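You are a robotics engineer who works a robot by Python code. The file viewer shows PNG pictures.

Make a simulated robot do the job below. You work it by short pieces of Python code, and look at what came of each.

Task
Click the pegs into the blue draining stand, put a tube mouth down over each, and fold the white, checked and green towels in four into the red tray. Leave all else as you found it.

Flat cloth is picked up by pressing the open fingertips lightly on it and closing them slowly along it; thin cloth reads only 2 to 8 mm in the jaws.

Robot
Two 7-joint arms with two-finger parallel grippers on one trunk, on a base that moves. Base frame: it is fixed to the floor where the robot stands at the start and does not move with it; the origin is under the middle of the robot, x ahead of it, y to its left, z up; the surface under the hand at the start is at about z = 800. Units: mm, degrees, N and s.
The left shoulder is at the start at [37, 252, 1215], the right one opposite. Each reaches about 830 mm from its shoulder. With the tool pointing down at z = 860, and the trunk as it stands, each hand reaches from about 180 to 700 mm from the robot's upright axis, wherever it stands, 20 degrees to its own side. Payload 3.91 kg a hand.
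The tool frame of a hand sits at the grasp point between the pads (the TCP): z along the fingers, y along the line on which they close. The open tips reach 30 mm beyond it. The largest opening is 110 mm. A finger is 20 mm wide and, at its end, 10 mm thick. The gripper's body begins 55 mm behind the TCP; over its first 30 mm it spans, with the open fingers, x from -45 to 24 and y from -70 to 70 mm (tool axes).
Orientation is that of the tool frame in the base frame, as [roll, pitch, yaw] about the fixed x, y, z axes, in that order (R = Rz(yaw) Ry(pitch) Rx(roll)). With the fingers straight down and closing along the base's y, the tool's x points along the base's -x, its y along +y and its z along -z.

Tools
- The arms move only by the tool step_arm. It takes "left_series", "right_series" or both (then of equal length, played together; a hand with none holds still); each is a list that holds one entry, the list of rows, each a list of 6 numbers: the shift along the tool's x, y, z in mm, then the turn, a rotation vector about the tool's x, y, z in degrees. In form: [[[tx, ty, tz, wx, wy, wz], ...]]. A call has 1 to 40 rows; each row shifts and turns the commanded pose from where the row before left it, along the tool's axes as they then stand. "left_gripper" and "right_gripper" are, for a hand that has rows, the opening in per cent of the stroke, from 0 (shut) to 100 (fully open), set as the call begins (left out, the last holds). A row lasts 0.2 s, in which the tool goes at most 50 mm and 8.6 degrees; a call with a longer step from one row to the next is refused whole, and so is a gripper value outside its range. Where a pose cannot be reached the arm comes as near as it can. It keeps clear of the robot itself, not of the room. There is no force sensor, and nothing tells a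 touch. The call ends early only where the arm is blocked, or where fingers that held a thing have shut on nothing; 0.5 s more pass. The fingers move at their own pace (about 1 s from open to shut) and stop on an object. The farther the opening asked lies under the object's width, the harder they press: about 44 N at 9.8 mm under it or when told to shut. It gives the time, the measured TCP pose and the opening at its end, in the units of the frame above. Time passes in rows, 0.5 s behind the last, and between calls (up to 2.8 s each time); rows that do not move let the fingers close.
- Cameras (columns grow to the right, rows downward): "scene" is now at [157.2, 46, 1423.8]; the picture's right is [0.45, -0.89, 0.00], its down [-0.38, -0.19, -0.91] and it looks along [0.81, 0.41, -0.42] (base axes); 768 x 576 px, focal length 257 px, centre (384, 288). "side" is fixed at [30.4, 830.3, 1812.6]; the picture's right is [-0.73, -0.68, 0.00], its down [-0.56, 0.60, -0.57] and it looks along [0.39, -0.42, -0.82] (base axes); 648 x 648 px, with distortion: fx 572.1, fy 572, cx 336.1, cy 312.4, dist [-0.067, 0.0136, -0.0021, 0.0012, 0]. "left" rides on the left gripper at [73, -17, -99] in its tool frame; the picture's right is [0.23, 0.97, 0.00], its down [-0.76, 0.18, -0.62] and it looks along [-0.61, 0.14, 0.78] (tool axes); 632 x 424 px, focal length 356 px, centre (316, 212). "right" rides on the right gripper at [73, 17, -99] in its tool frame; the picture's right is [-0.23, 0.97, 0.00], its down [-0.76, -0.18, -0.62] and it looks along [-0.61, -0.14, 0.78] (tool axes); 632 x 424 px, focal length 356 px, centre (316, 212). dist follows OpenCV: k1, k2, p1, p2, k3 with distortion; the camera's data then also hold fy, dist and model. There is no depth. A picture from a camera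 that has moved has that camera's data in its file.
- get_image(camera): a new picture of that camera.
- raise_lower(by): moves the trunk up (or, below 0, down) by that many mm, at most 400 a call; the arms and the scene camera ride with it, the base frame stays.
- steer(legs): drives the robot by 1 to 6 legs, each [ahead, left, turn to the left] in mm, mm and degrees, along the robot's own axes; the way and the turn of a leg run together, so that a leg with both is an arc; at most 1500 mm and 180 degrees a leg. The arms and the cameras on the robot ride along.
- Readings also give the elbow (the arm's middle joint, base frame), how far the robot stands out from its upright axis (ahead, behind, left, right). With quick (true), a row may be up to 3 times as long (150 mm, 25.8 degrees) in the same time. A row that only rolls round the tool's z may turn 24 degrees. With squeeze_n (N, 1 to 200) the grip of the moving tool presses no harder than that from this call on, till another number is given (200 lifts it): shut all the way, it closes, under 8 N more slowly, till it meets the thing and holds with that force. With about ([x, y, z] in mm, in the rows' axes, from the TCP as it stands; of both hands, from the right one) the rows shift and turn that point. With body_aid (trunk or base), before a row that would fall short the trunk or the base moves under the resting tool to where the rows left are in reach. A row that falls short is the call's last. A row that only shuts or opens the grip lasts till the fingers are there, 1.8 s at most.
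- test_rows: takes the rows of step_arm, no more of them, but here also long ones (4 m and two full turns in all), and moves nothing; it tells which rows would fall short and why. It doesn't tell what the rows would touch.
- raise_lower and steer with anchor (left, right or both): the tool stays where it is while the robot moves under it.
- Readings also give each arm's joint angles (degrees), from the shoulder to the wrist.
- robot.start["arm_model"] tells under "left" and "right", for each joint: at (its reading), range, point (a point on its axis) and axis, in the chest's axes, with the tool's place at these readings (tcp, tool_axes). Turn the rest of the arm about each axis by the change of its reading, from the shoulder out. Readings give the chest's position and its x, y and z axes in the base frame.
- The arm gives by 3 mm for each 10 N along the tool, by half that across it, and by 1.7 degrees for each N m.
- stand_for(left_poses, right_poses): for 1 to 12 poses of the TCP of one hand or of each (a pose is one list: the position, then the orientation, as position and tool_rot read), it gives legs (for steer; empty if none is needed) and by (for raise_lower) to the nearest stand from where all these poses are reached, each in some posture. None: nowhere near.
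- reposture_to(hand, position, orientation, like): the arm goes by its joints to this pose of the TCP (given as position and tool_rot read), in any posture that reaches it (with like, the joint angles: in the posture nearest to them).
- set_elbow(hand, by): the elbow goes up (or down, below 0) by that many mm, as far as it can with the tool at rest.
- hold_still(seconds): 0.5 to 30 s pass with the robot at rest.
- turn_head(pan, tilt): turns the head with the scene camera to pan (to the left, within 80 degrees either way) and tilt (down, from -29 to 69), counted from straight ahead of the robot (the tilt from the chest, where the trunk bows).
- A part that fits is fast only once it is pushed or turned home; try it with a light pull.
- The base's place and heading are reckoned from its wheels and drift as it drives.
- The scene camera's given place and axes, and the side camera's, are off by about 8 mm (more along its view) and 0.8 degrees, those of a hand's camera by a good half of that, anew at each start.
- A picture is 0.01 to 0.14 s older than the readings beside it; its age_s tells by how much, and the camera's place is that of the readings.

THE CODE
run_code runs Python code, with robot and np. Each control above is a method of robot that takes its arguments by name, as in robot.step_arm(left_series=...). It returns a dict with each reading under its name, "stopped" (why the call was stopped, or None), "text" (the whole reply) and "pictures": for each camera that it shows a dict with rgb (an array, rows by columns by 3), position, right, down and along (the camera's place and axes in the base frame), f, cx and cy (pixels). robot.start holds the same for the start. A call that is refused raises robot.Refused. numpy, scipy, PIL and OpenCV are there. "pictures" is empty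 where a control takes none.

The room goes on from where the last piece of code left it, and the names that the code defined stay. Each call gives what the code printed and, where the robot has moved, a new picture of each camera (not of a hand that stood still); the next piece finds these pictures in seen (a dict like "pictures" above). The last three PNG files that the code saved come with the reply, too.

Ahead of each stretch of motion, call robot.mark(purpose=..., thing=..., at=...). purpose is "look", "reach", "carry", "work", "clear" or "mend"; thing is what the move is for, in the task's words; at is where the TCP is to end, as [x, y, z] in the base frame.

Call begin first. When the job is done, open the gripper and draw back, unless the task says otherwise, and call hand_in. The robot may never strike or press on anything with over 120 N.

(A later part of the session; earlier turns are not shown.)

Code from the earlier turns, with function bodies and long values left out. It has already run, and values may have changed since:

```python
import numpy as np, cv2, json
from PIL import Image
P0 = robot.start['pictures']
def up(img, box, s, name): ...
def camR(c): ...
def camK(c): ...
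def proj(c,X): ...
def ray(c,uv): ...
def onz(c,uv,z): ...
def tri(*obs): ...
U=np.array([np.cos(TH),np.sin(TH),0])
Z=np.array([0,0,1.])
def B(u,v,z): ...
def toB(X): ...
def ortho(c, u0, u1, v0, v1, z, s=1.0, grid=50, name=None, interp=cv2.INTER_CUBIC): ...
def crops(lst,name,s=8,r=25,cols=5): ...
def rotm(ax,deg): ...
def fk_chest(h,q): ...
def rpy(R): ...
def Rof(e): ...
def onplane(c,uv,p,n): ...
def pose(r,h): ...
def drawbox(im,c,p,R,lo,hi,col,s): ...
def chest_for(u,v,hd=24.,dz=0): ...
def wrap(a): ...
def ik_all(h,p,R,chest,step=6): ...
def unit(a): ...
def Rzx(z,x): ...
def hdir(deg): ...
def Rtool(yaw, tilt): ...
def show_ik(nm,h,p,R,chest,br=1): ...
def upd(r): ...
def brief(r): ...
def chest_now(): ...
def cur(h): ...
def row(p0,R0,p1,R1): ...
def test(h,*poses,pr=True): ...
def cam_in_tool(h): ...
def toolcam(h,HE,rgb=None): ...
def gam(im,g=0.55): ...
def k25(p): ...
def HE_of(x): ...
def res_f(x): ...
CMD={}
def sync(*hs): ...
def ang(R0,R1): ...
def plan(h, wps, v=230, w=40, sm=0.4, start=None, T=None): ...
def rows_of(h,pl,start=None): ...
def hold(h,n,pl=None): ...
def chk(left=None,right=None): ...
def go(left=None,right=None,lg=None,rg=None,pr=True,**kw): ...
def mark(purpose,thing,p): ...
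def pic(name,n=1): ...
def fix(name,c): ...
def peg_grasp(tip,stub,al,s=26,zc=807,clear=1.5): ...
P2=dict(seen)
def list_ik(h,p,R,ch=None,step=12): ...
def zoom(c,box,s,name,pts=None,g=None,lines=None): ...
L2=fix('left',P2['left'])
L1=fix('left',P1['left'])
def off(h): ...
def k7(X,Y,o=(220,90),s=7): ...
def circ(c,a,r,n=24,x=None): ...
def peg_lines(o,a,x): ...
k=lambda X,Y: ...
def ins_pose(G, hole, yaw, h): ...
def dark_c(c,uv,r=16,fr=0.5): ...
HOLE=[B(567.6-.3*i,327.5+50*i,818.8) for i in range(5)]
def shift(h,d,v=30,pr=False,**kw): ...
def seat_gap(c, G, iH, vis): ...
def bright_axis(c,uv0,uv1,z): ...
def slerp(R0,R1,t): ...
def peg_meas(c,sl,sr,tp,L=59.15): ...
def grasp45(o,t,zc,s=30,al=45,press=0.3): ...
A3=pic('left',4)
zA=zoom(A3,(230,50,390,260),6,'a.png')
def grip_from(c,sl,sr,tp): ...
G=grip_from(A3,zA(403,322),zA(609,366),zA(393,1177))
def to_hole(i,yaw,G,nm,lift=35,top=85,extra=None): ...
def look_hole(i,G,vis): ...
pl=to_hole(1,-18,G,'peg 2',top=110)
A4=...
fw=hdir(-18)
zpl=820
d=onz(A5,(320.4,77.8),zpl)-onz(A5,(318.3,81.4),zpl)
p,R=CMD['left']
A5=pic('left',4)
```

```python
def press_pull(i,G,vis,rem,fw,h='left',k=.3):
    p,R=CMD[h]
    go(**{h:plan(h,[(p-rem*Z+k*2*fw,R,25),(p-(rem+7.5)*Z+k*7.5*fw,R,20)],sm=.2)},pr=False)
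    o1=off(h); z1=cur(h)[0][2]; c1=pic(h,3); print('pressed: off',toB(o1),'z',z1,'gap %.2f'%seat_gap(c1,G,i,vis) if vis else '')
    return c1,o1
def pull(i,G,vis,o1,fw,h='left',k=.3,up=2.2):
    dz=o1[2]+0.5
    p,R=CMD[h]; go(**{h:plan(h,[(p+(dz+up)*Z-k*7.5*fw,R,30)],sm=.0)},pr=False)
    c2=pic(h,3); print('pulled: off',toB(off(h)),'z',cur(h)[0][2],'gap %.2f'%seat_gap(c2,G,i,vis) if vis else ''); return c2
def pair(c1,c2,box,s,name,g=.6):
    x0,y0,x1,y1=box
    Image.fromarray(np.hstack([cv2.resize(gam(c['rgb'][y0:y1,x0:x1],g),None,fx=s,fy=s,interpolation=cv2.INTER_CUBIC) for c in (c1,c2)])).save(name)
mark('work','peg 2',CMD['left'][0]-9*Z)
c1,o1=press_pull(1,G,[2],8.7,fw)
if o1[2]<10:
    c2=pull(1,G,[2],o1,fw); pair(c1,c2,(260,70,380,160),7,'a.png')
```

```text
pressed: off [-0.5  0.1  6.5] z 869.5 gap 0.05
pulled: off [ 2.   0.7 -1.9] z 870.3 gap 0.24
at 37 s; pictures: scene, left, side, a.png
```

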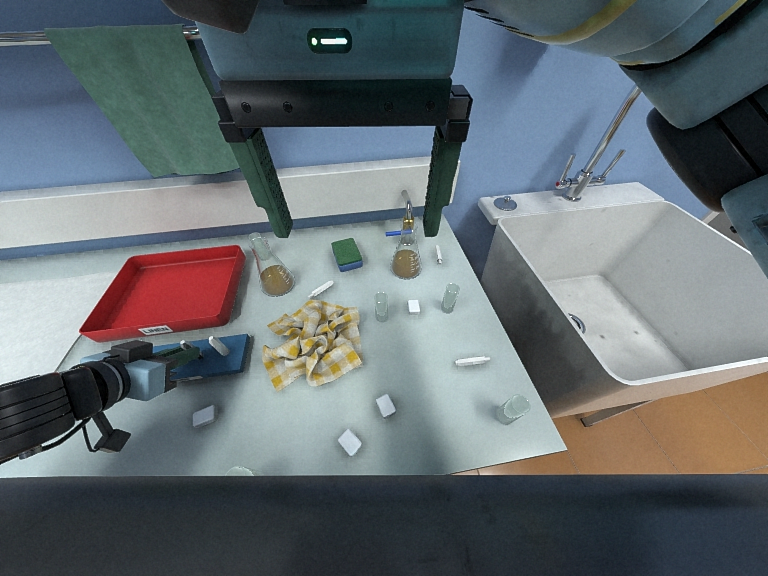

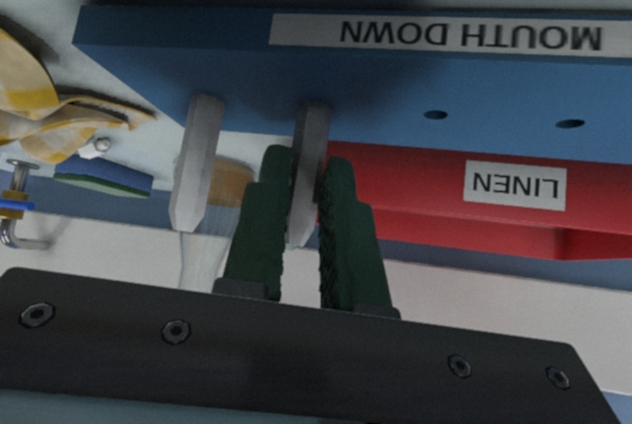

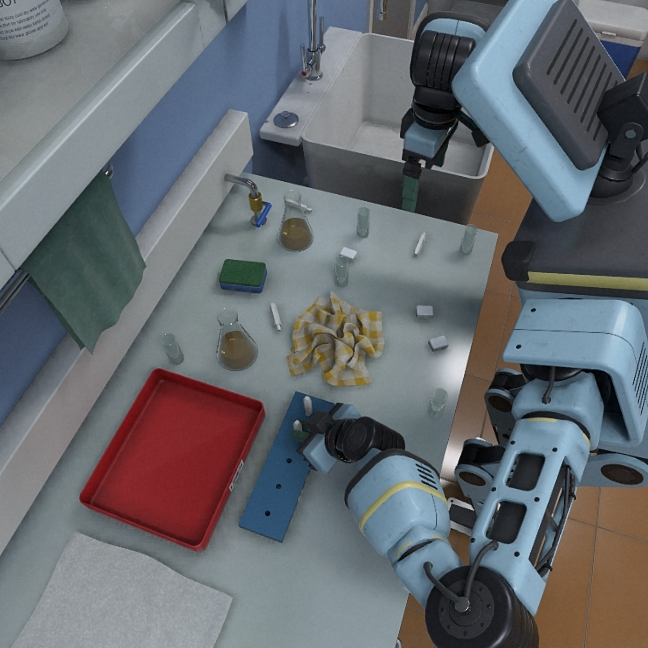

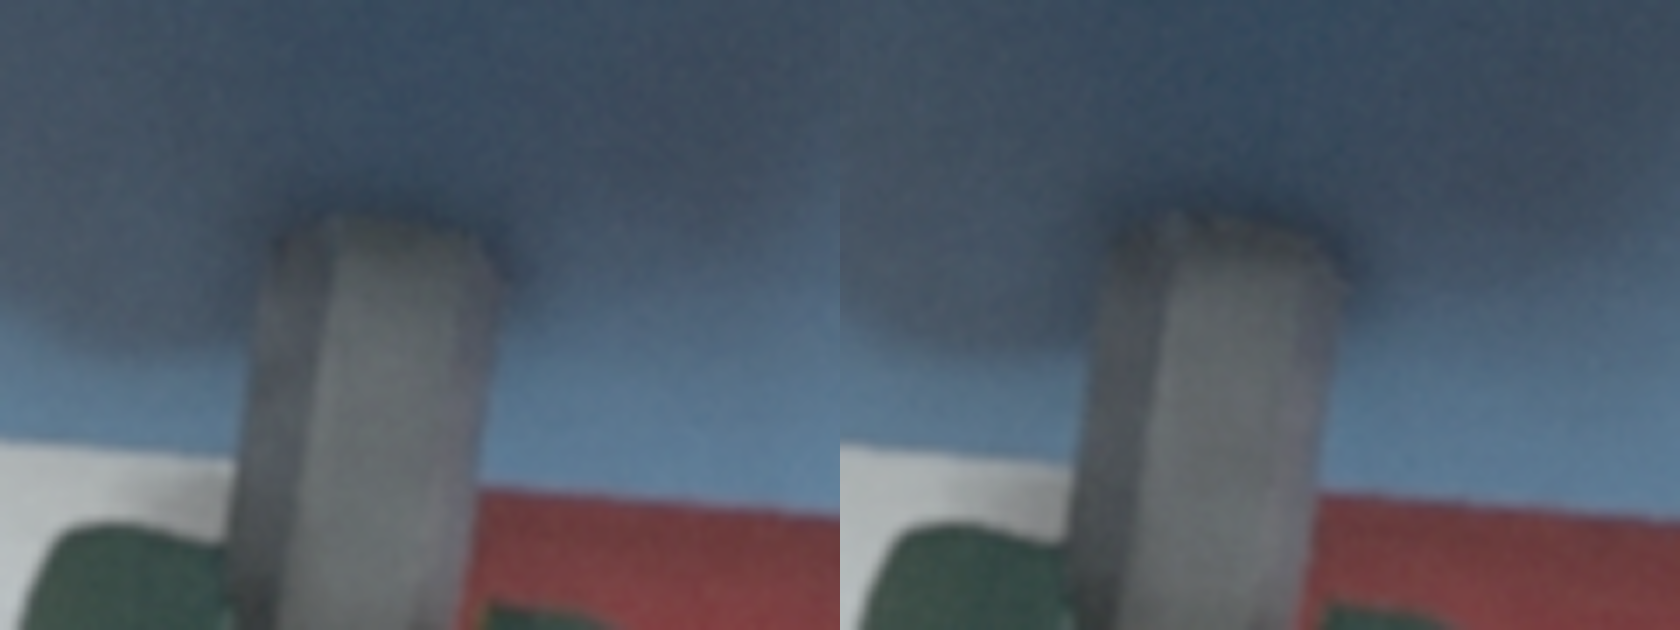

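```python
FLIP=np.diag([-1.,-1,1])
R2=fix('right',P2['right'])
print('P4',bright_axis(R2,(198.5,73),(151.5,89),809),'P5',bright_axis(R2,(270,256),(261,227.5),809),'P3',bright_axis(R2,(418,167),(449,137),809))
print('P4 L1',bright_axis(L1,k25((224,181)),k25((120,172)),809),'P3 L2',bright_axis(L2,(225.5,210),(251,198),809))
mark('clear','peg 2',CMD['left'][0]+45*Z)
shift('left',-1.8*Z,20)
go(left=hold('left',1),lg=32,pr=False)
Rel2=pic('left',3)
tip,stub=np.array([474.,-135]),np.array([474.,-208])
pg,Rg=peg_grasp(tip,stub,45,s=30,zc=808,clear=2.3)
p,R=CMD['left']
plL=plan('left',[(p+50*Z+5*fw,slerp(R,Rg,.04),120),(B(520,200,960),slerp(R,Rg,.45)),(B(480,-60,945),slerp(R,Rg,.85)),(pg+55*Z,Rg)])
pr_,Rr=CMD['right']
RW=Rtool(-11,30)@FLIP
plR=plan('right',[(B(600,-170,1170),Rtool(-80,0)),(B(700,-250,1090),Rtool(-140,-18)),(B(745,-250,1010),RW)])
print(len(plL),len(plR))
plL2=hold('left',max(0,len(plR)-len(plL)))+plL
chk(left=plL2,right=plR)
list_ik('right',B(745,-250,1010),RW,step=20)
```

```text
P4 (array([ 470.3, -126.7]), array([ 464.1, -196.4])) P5 (array([ 808. , -193.7]), array([ 738.1, -176. ])) P3 (array([722.1, 107.8]), array([688.9, 161.1]))
P4 L1 (array([ 470.3, -130.1]), array([ 469.3, -203.3])) P3 L2 (array([729.7, 107.3]), array([692.8, 164.2]))
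left uvz [545.1 387.2 870.1] off [ 1.7  0.4 -0.3] ang 0.34 gap 13.6
20 26
test(26 rows): every row is in reach
  5 [84, -18, 17, 76, 155, 99, -10] [ 412. -144. 1002.]
  8 [146, 20, -139, 76, 105, -43, -128] [ 382. -333. 1285.]
  8 [146, 20, -139, 76, -75, 43, 52] [ 382. -333. 1285.]
  28 [136, 28, -119, 76, 88, -56, -127] [ 382. -369. 1237.]
  28 [136, 28, -119, 76, -92, 56, 53] [ 382. -369. 1237.]
  43 [123, 31, -97, 76, 74, -69, -129] [ 384. -386. 1179.]
  46 [123, 31, -97, 76, -106, 69, 51] [ 384. -386. 1179.]
  35 [109, 30, -73, 76, 60, -80, -134] [ 388. -382. 1119.]
  35 [109, 30, -73, 76, -120, 80, 46] [ 388. -382. 1119.]
  25 [97, 25, -52, 76, 45, -90, -142] [ 393. -358. 1064.]
  25 [97, 25, -52, 76, -135, 90, 38] [ 393. -358. 1064.]
  17 [89, 16, -33, 76, 29, -98, -152] [ 398. -316. 1020.]
  13 [89, 16, -33, 76, -151, 98, 28] [ 398. -316. 1020.]
  8 [84, 5, -16, 76, 11, -102, -164] [ 403. -262.  994.]
at 39 s; pictures: scene, left, side
```

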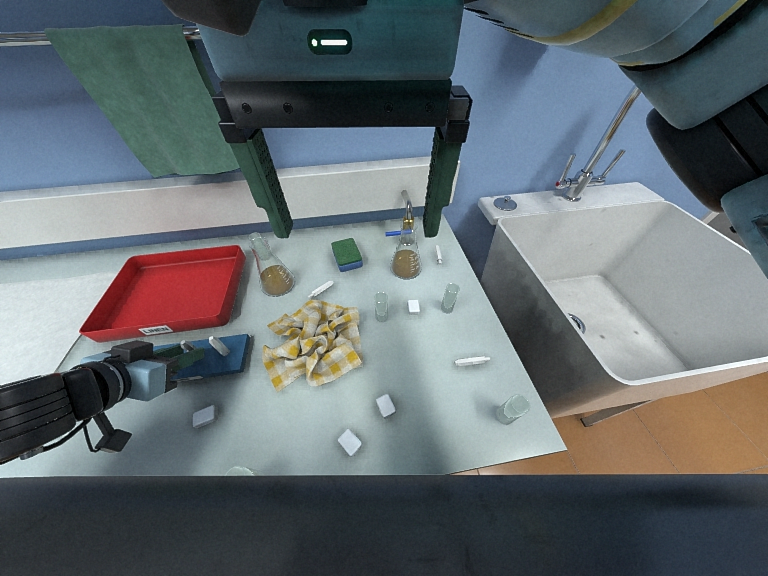

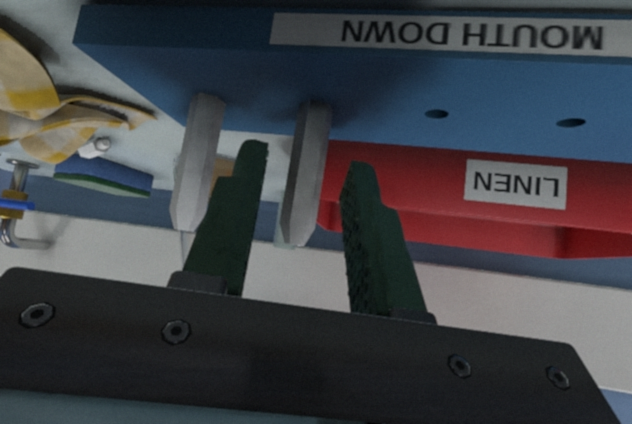

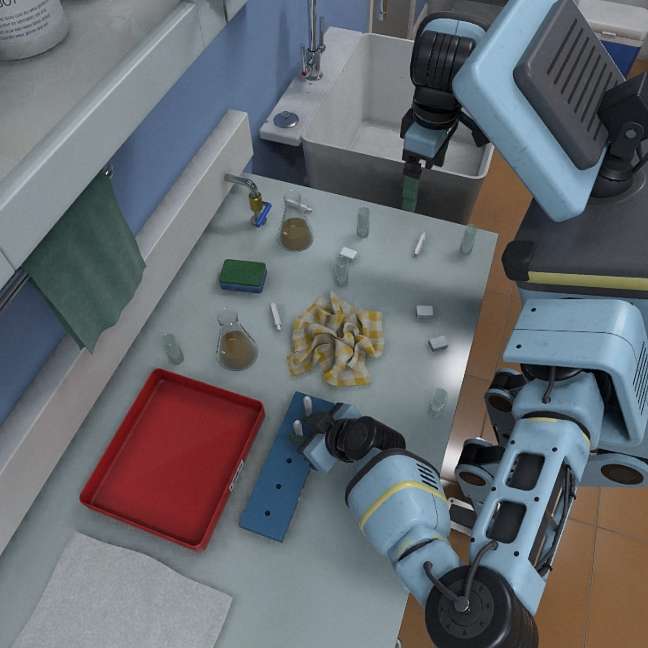

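```python
R3=pic('right',2)
print(toB(R3['tool'][0]),toB(R2['tool'][0]))
ortho(R3,300,950,-330,400,809,1.6,name='a.png')
mark('reach','peg 3',pg)
go(left=plL2,right=plR,lg=36,rg=36)
A1=pic('left',4); zA=zoom(A1,(220,60,400,260),6,'b.png')
```

```text
[ 458.1   37.7 1194.5] [ 457.4   37.7 1195.3]
t=44.3 stopped=None
 left: uvz=[ 474.3 -142.   884.7] gap=35.6 q=[81, 11, -76, 104, -125, 58, 4] elb=[472. 296. 966.]
 right: uvz=[ 744.6 -250.8 1008.6] gap=36.0 q=[129, 30, -108, 76, -100, 62, 53] elb=[ 383. -380. 1209.]
   left meas-cmd [ 0.3  0.4 -0.9] ang 0.30
   right meas-cmd [-0.4 -0.8 -1.4] ang 0.28
at 44 s; pictures: scene, right, left, side, a.png, b.png
```

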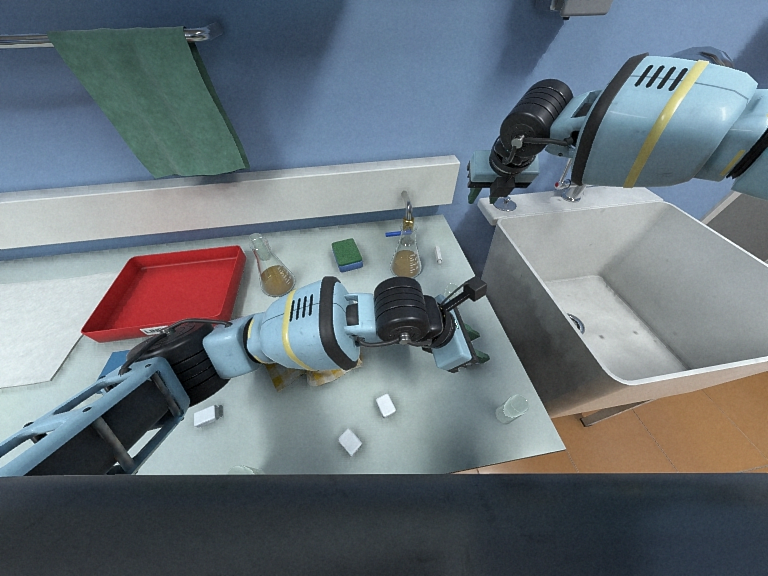

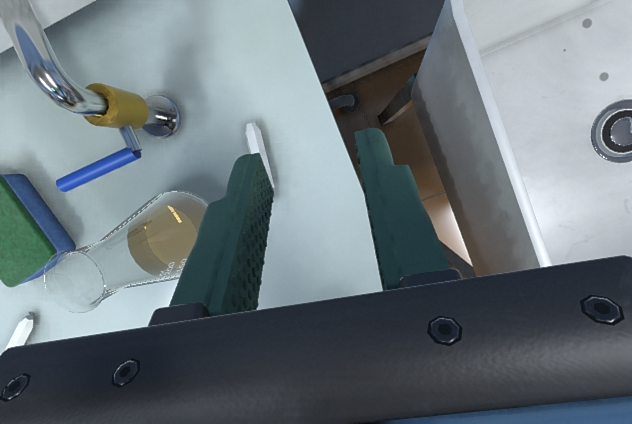

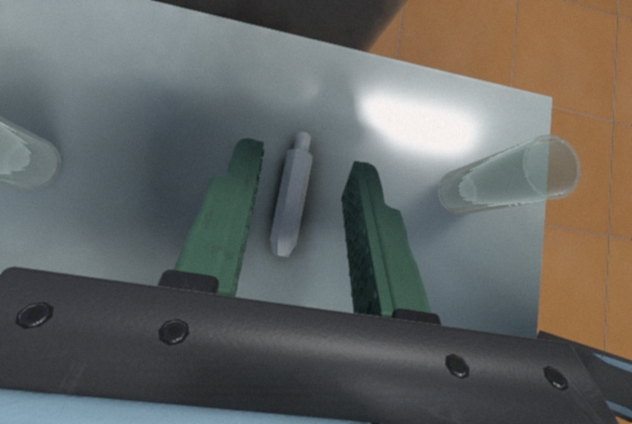

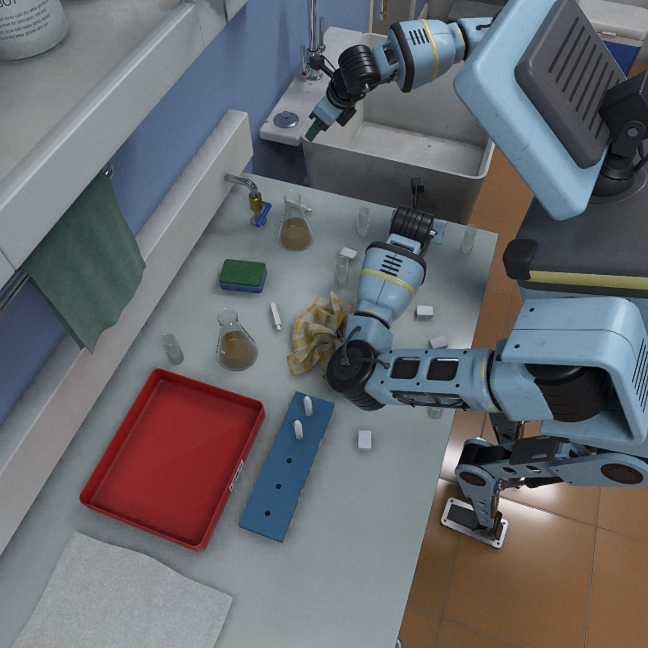

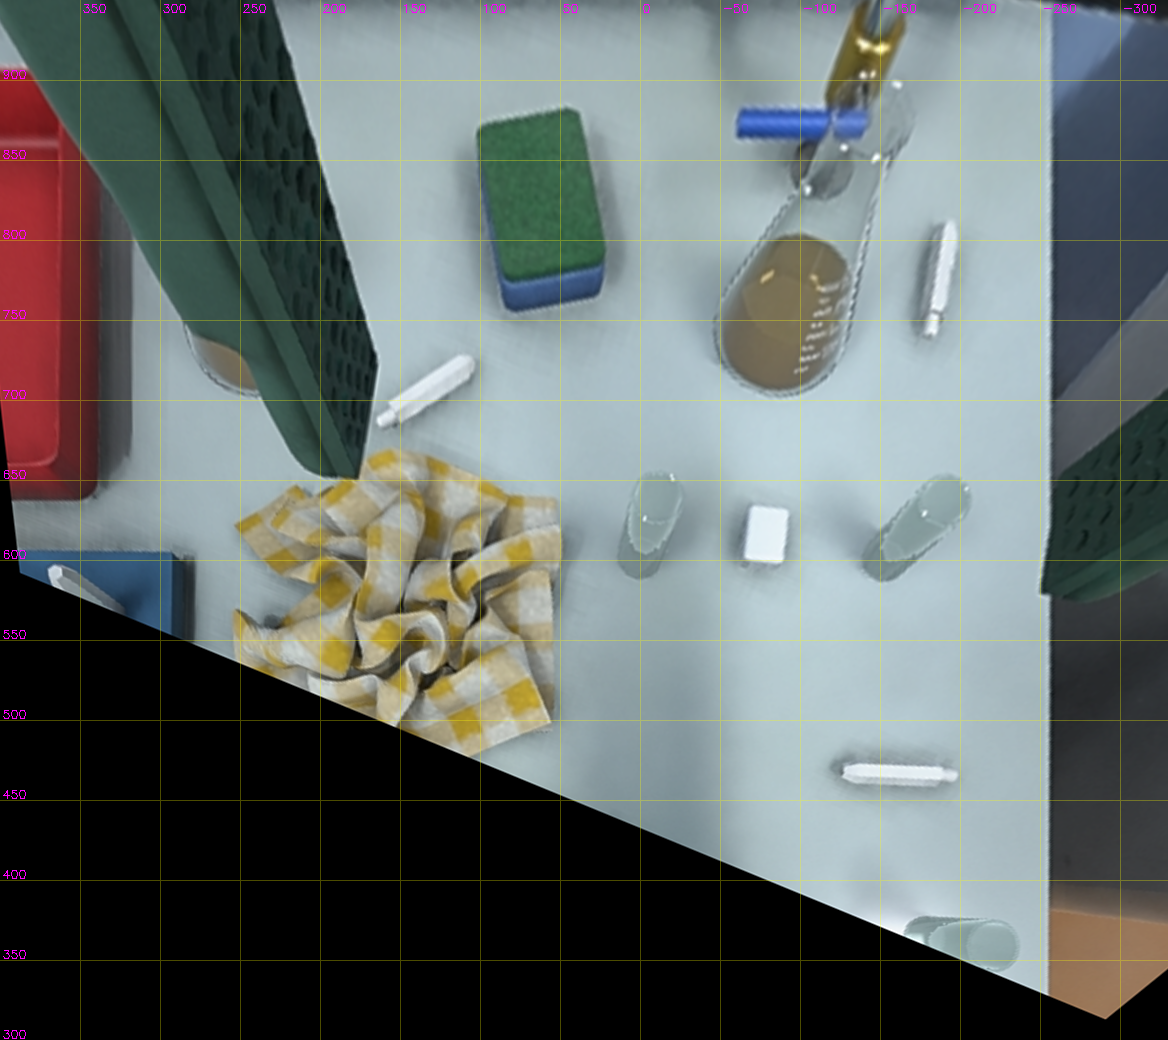

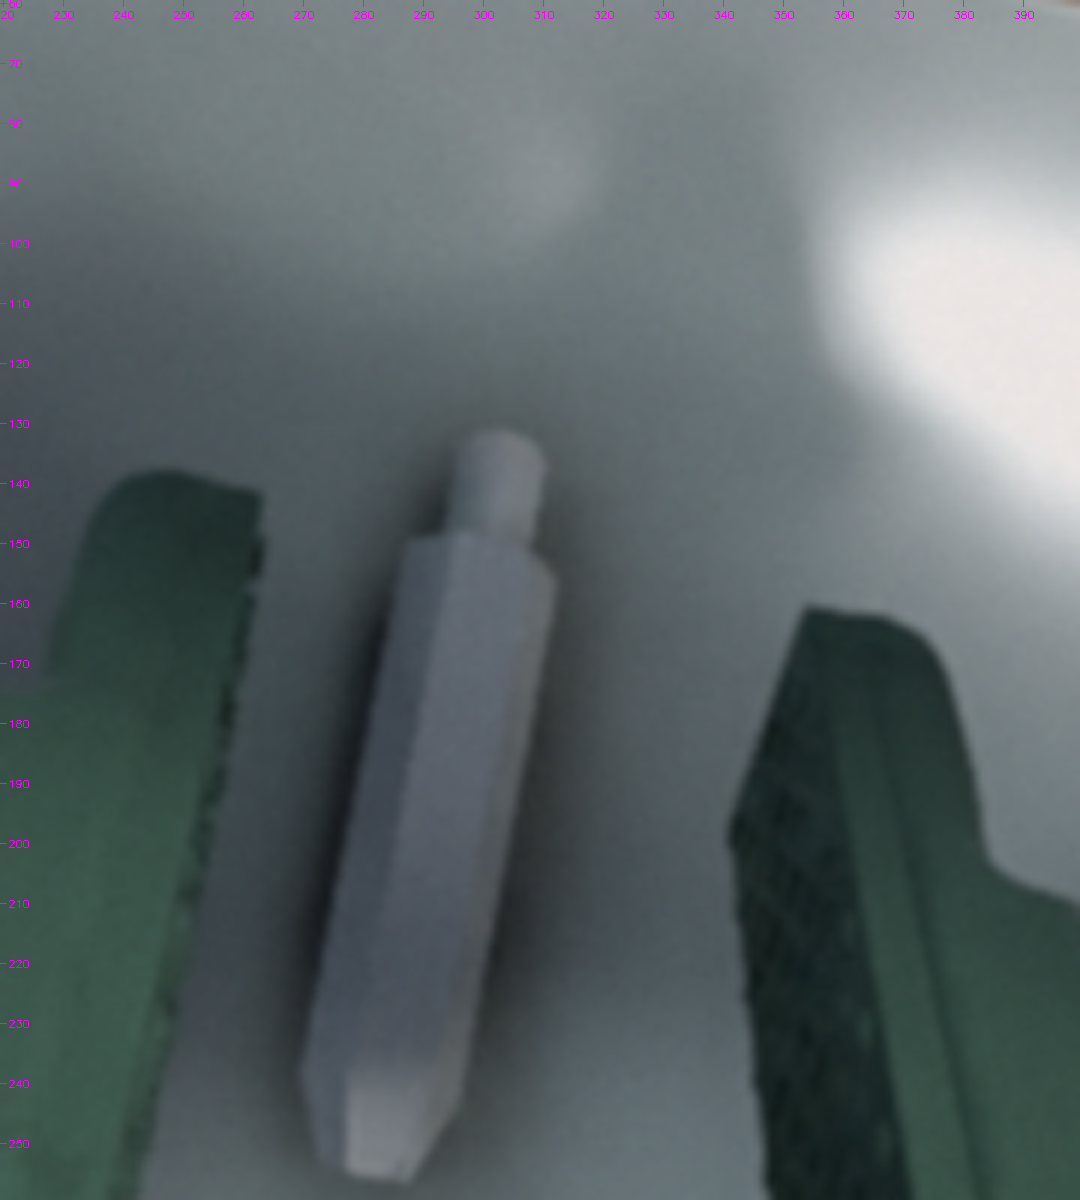

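```python
RP5a=pic('right',3); A1_P4=A1
o,t,zc=peg_meas(A1,zA(403,543),zA(557,578),zA(379,1178))
pg,Rg=grasp45(o,t,zc,press=1.2); print(toB(pg))
of=off('left')
if abs(zc-808.5)<3:
    go(left=plan('left',[(pg-of+12*Z,Rg,150),(pg-of,Rg,50)]),lg=28,pr=False); print(toB(off('left')))
    go(left=hold('left',1),lg=0)
    A3=pic('left',4); zA=zoom(A3,(230,50,390,260),6,'a.png',g=.7)
```

```text
axis z 808.1 shoulder [ 472.1 -186.3  808.1] tip [ 472.4 -127.1  808.1] w 15.1
[ 472.4 -135.8  829.4]
[ 0.7  0.2 -0.3]
t=46.1 stopped=None
 left: uvz=[ 472.7 -135.9  829.9] gap=13.6 q=[76, 12, -79, 101, -128, 53, 1] elb=[455. 306. 942.]
 right: uvz=[ 744.5 -251.1 1008.7] gap=36.0 q=[129, 30, -108, 76, -100, 62, 53] elb=[ 383. -380. 1209.]
   left meas-cmd [ 0.6  0.3 -0.4] ang 0.14
at 46 s; pictures: scene, left, side, a.png
```

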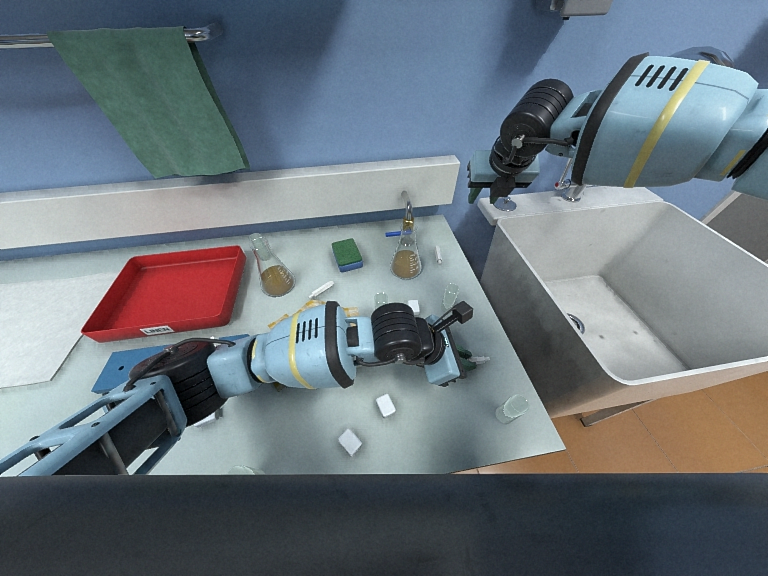

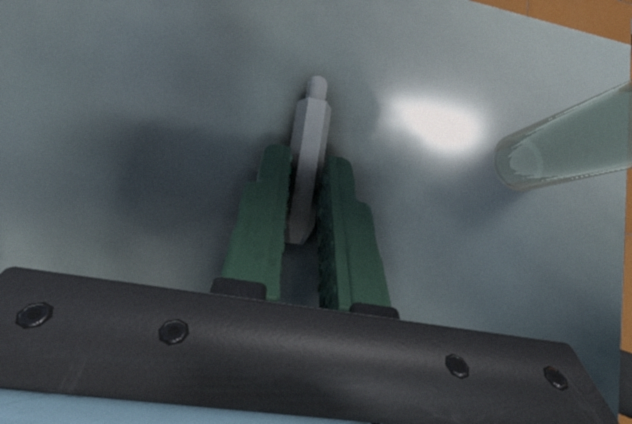

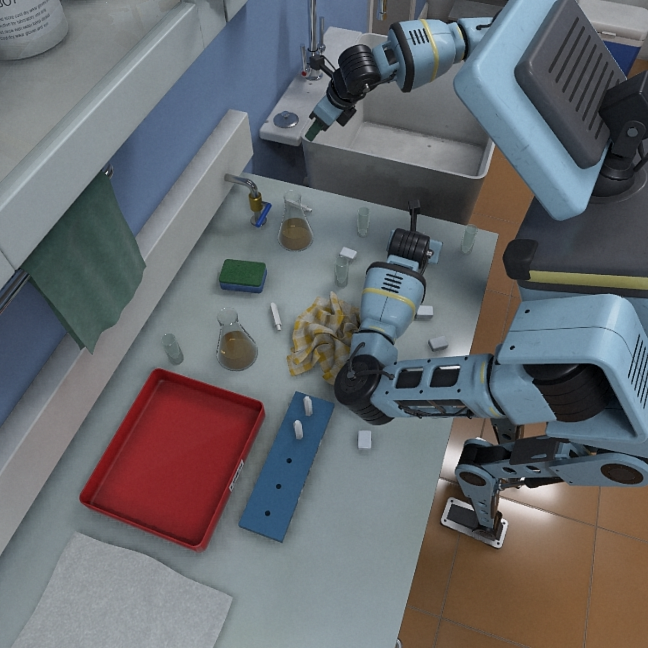

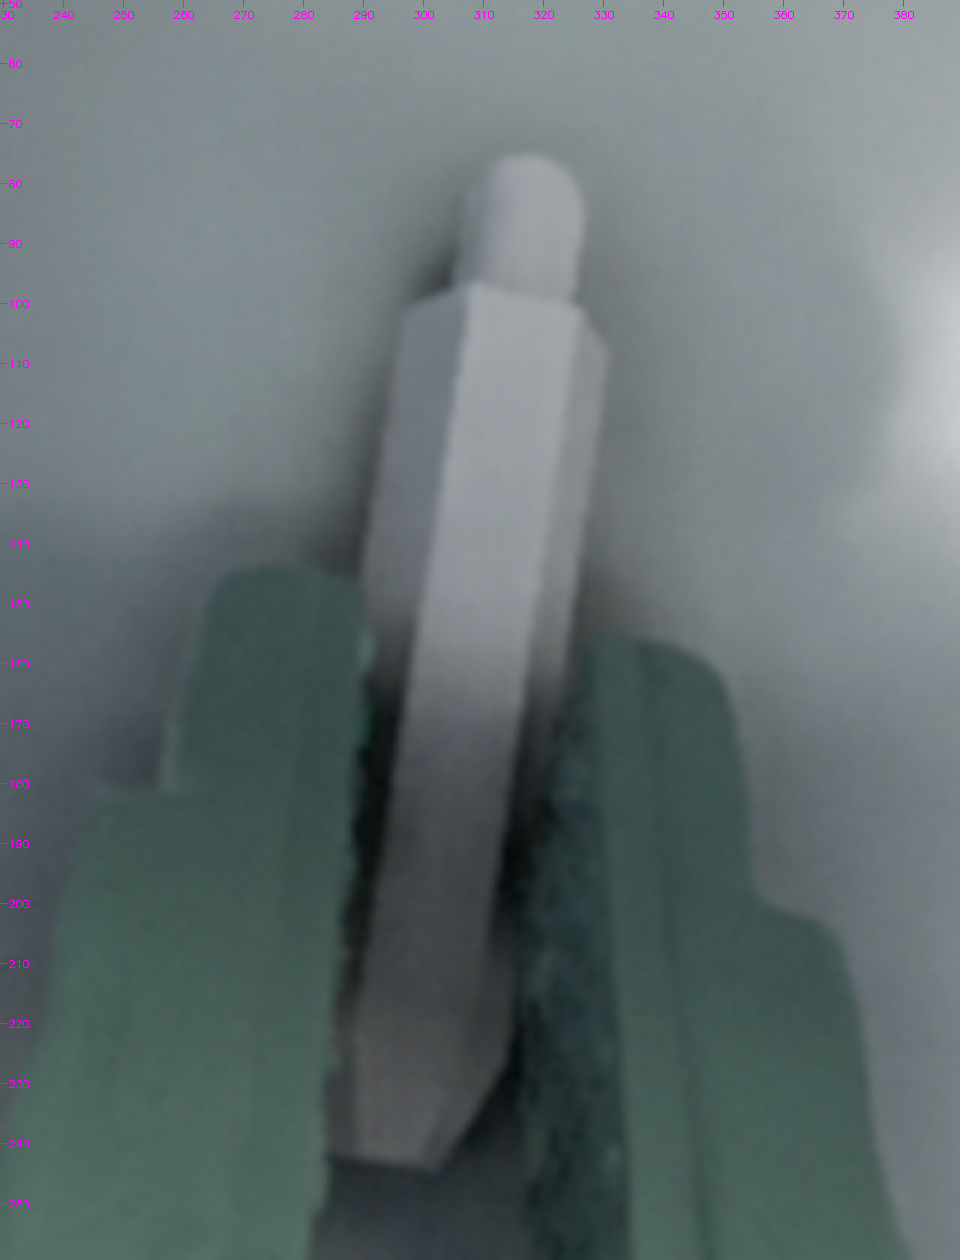

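```python
c=Rel2
hh=[dark_c(c,p,20)[0] for p in ((436,114),(570,122))]
for z in (819,820,821,822):
    X=[onz(c,p,z) for p in hh]; print(z,toB(X[0]),np.linalg.norm(X[1]-X[0]).round(2))
zz=np.arange(815,826,.05); z=zz[np.argmin([abs(np.linalg.norm(onz(c,hh[1],z)-onz(c,hh[0],z))-50) for z in zz])]
X=[onz(c,p,z) for p in hh]; H2=2*X[0]-X[1]; H1=3*X[0]-2*X[1]; print(z,toB(H2),toB(H1))
pt,Rt=c['tool']
zoom(c,(160,80,350,260),6,'a.png',g=.6,lines=peg_lines(H2,-Z,Rt[:,1])+peg_lines(H1,-Z,hdir(68)))
zoom(c,(160,80,350,260),6,'b.png',g=.6)
print([dark_c(x,(176,331),16)[0] for x in (P0['left'],A4,Rel2,A3)])
```

```text
819 [569.5 431.2 819. ] 50.63
820 [567.3 430.9 820. ] 49.84
821 [565.  430.6 821. ] 49.06
822 [562.8 430.2 822. ] 48.28
819.7999999999956 [567.8 380.9 819.8] [567.8 330.9 819.8]
[array([175.4, 330.4]), array([175.8, 330.5]), array([175.8, 330.4]), array([172.8, 332.8])]
at 46 s; pictures: a.png, b.png
```

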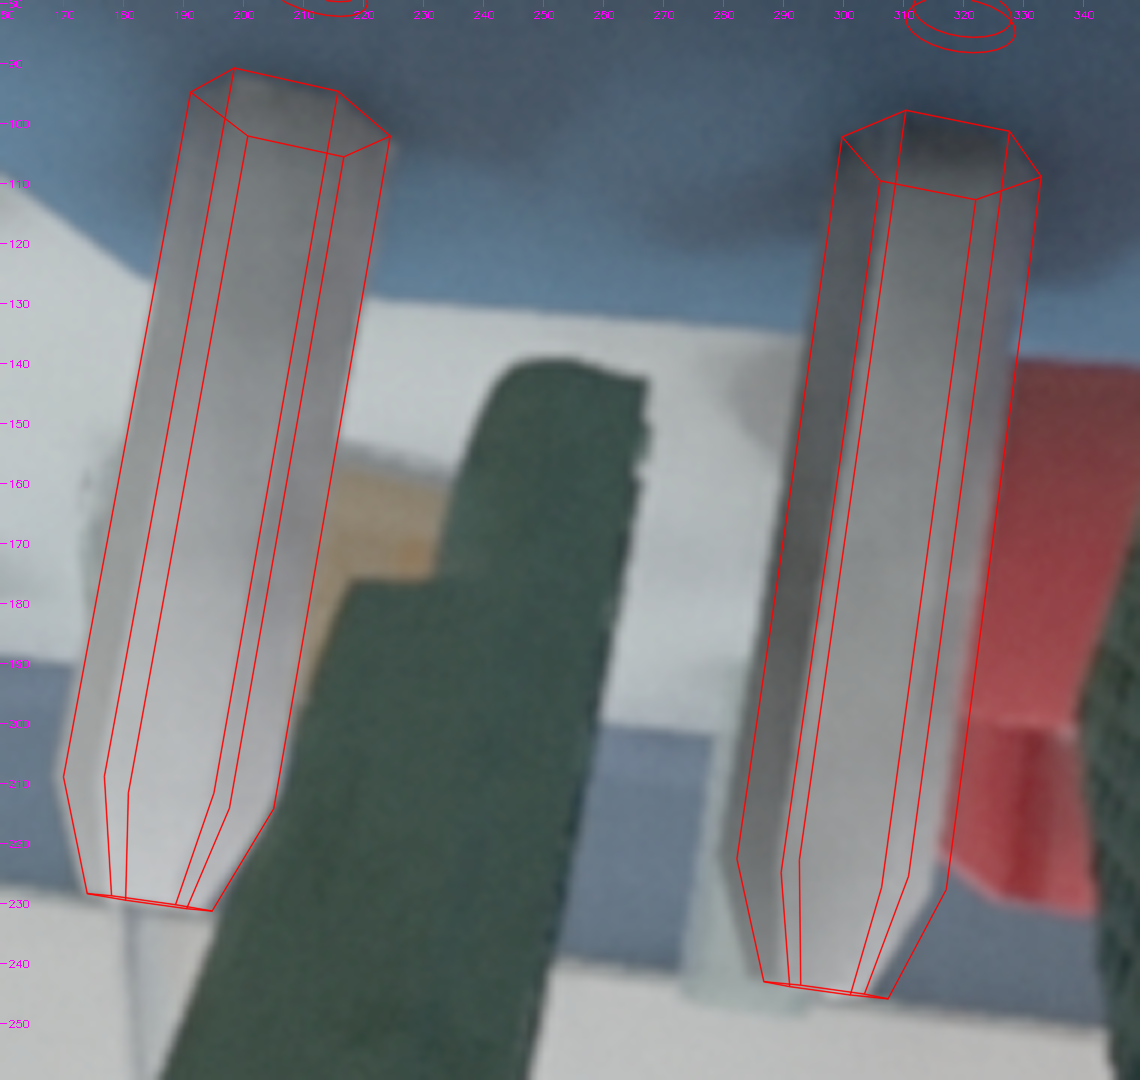

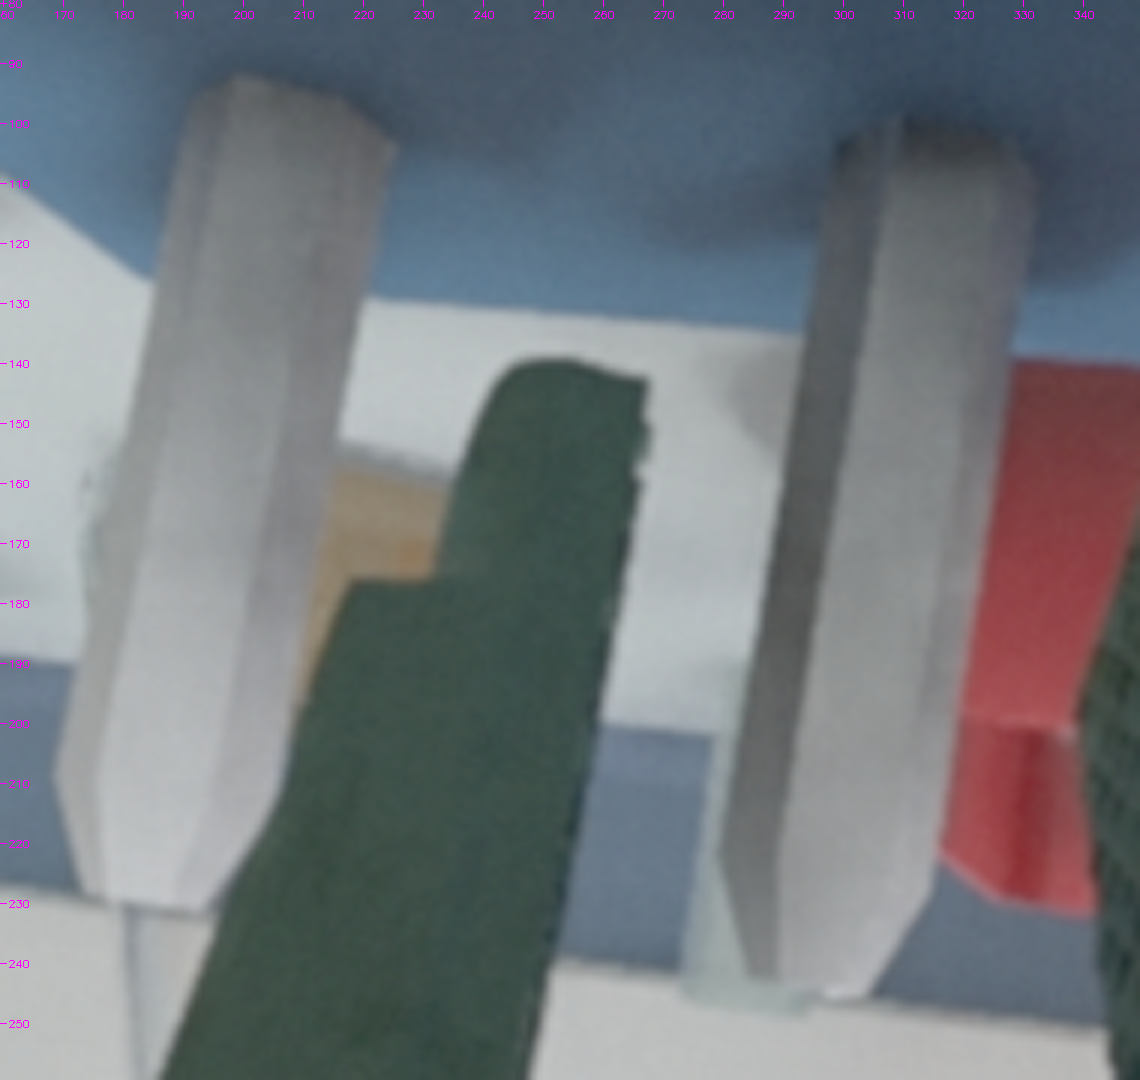

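```python
def grip_from(c,sl,sr,tp):
    o,t,zc=peg_meas(c,sl,sr,tp,L=60.0); pt,Rt=c['tool']
    G=dict(o=Rt.T@(o-pt),a=Rt.T@unit(o-t)); print(G['o'],G['a'].round(3).tolist()); return G
G=grip_from(A3,zA(405,310),zA(610,351),zA(383,1165))
HOLE=[B(567.8,330.9+50*i,819.8) for i in range(5)]
p1,R1=ins_pose(G,HOLE[2],-12,11.5+8); p1=p1-B(1.4,-.2,-.5); p,R=CMD['left']
mark('carry','peg 3',p1)
pl=plan('left',[(p+50*Z,R,140),(B(490,20,950),slerp(R,R1,.25)),(B(530,300,975),slerp(R,R1,.75)),(p1+40*Z,R1),(p1,R1,100)])
if chk(left=pl):
    go(left=pl); A4,h4=look_hole(2,G,[2,3,4])
```

```text
axis z 806.7 shoulder [ 471.9 -187.   806.7] tip [ 471.7 -126.9  806.7] w 15.0
[19.6 -0.8 52. ] [0.708, -0.009, 0.706]
test(22 rows): left hand would fall short: row 15, 16, 17, 18, 19, 20, 22 (row 15: joint 4 at its end (1 is at the shoulder); short by 23.0 mm and 5.0 degrees; another posture of the arm reaches the last pose; with body_aid the robot looks for a place from which the rows are in reach)
at 46 s; pictures: scene, side
```

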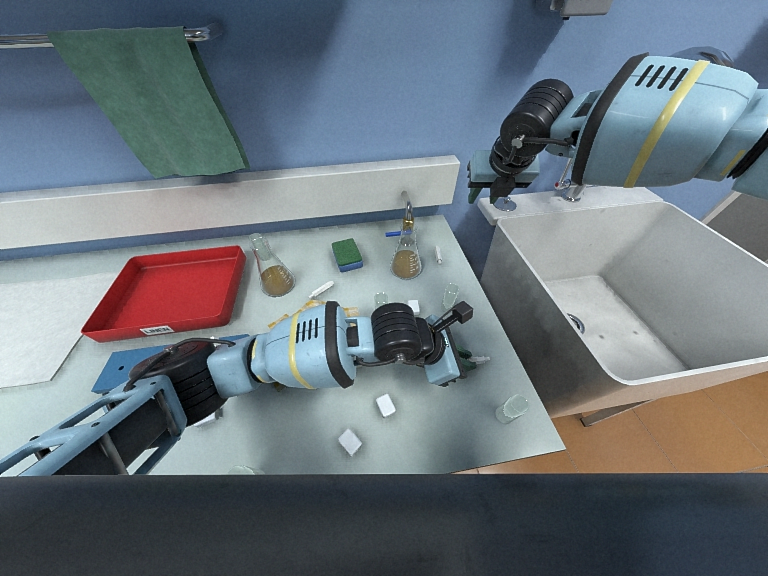

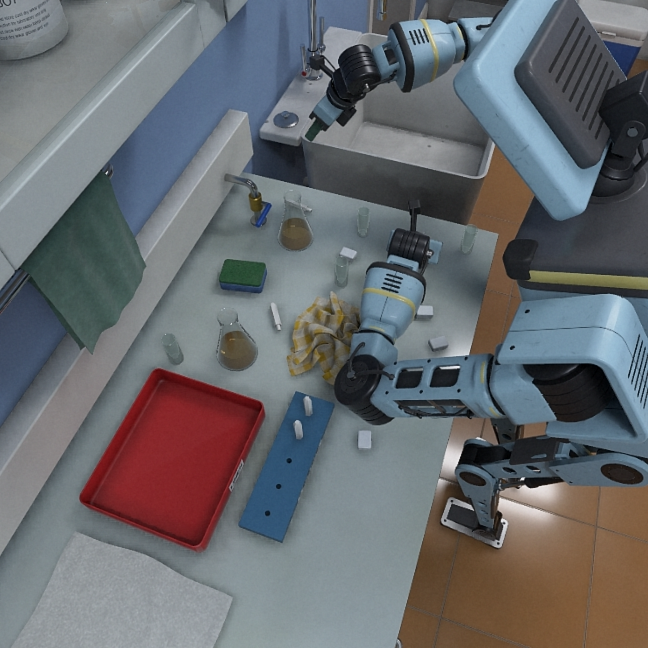

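```python
def wd(h,pl):
    cp,cR=chest_now(); sh=cp+cR@np.array([20,252 if h=='left' else -252,0]); return np.array([np.linalg.norm(p-190*R[:,2]-sh) for p,R in pl]).round()
p1,R1=ins_pose(G,HOLE[2],-18,11.5+8); p1=p1-B(1.4,-.2,-.5)
pl=plan('left',[(p+50*Z,R,140),(B(510,20,955),slerp(R,R1,.25)),(B(590,310,975),slerp(R,R1,.72)),(p1+45*Z+12*U,R1),(p1,R1,100)])
print(wd('left',pl))
if chk(left=pl):
    go(left=pl); A4,h4=look_hole(2,G,[2,3,4])
```

```text
[452. 444. 430. 412. 393. 376. 362. 351. 341. 332. 325. 320. 317. 316. 313. 306. 299. 296. 299. 303. 306. 309. 310.]
test(23 rows): every row is in reach
t=51.2 stopped=None
 left: uvz=[547.2 438.2 890.1] gap=13.6 q=[93, 104, -98, 133, -146, 28, -128] elb=[ 194.  638. 1163.]
 right: uvz=[ 744.3 -251.1 1008.3] gap=36.0 q=[129, 30, -108, 76, -100, 62, 53] elb=[ 383. -380. 1209.]
   left meas-cmd [ 2.5 -0.3 -0.4] ang 0.14
817.5 [571.9 429.6 817.5] [51.6 51.3] [571.9 571.6 571.3]
819 [569.4 430.2 819. ] [50.7 50.4] [569.4 569.1 568.7]
820.5 [566.8 430.7 820.5] [49.8 49.5] [566.8 566.5 566.2]
stub [568.8 430.6 828.3] axis [0.001, 0.0, -1.0]
at 51 s; pictures: scene, left, side, a.png
```

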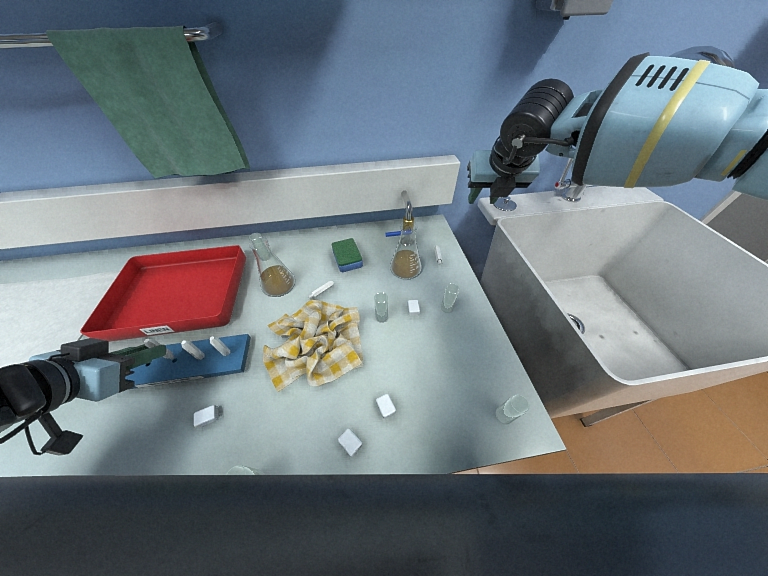

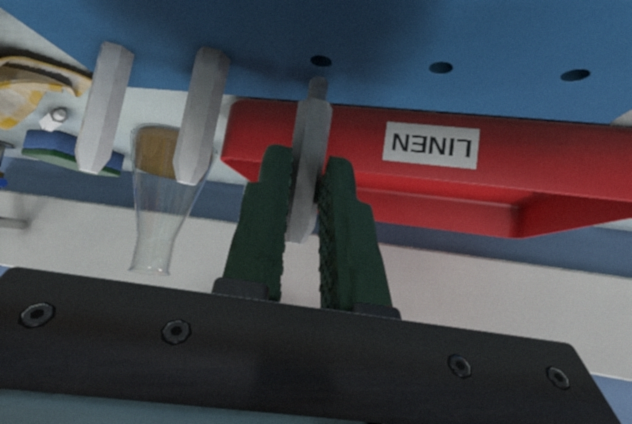

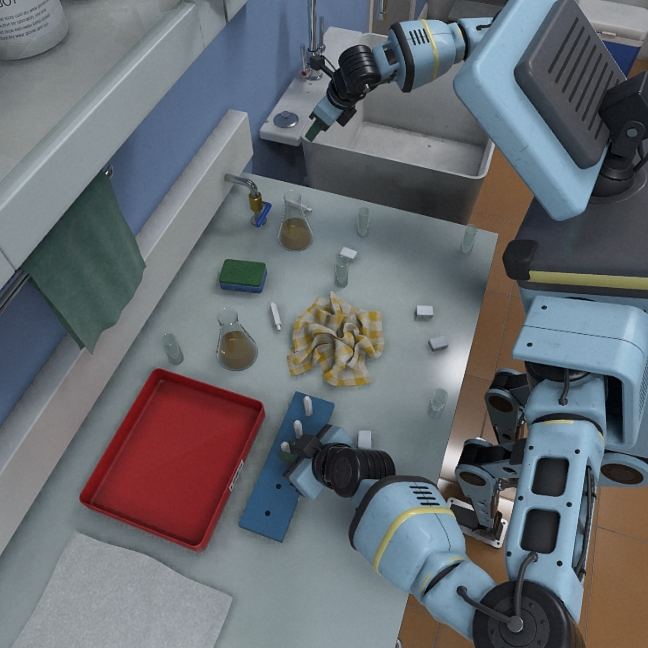

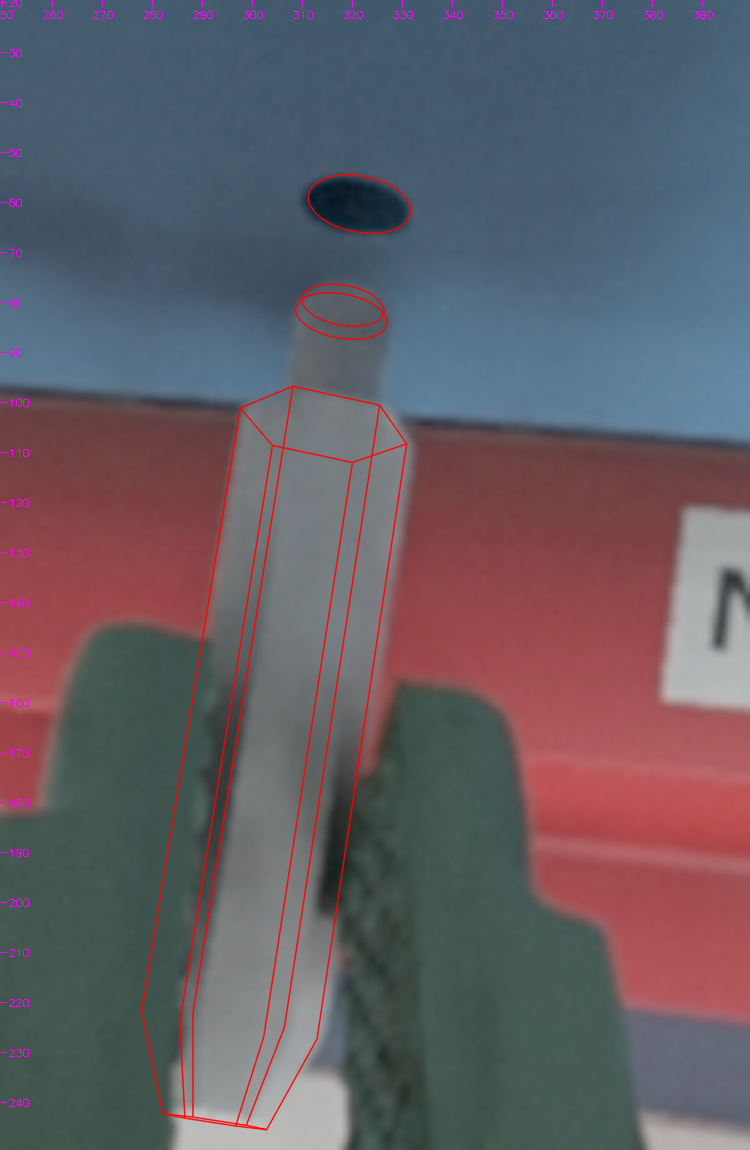

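```python
def enter(d,drop,h='left'):
    p,R=CMD[h]; o0=off(h)
    go(**{h:plan(h,[(p+d-3*Z,R,30),(p+d-drop*Z,R,25)],sm=.2)},pr=False); e=toB(off(h)-o0); print('give',e); return e[2]
fw=hdir(-18); mark('work','peg 3',CMD['left'][0]-20*Z)
e=enter(B(-1.5,-.1,0),10.5)
A5=pic('left',3)
if e<1.2:
    c1,o1=press_pull(2,G,[3],9.3,fw)
    if o1[2]<9:
        c2=pull(2,G,[3],o1,fw); pair(c1,c2,(260,70,380,160),7,'a.png')
zoom(A5,(270,50,370,130),8,'b.png',g=.6)
```

```text
give [-0.4  0.2  0.6]
pressed: off [0.1 0.2 7.3] z 870.5 gap 0.36
pulled: off [ 3.1  1.2 -2.1] z 871.1 gap 0.60
at 54 s; pictures: scene, left, side, a.png, b.png
```

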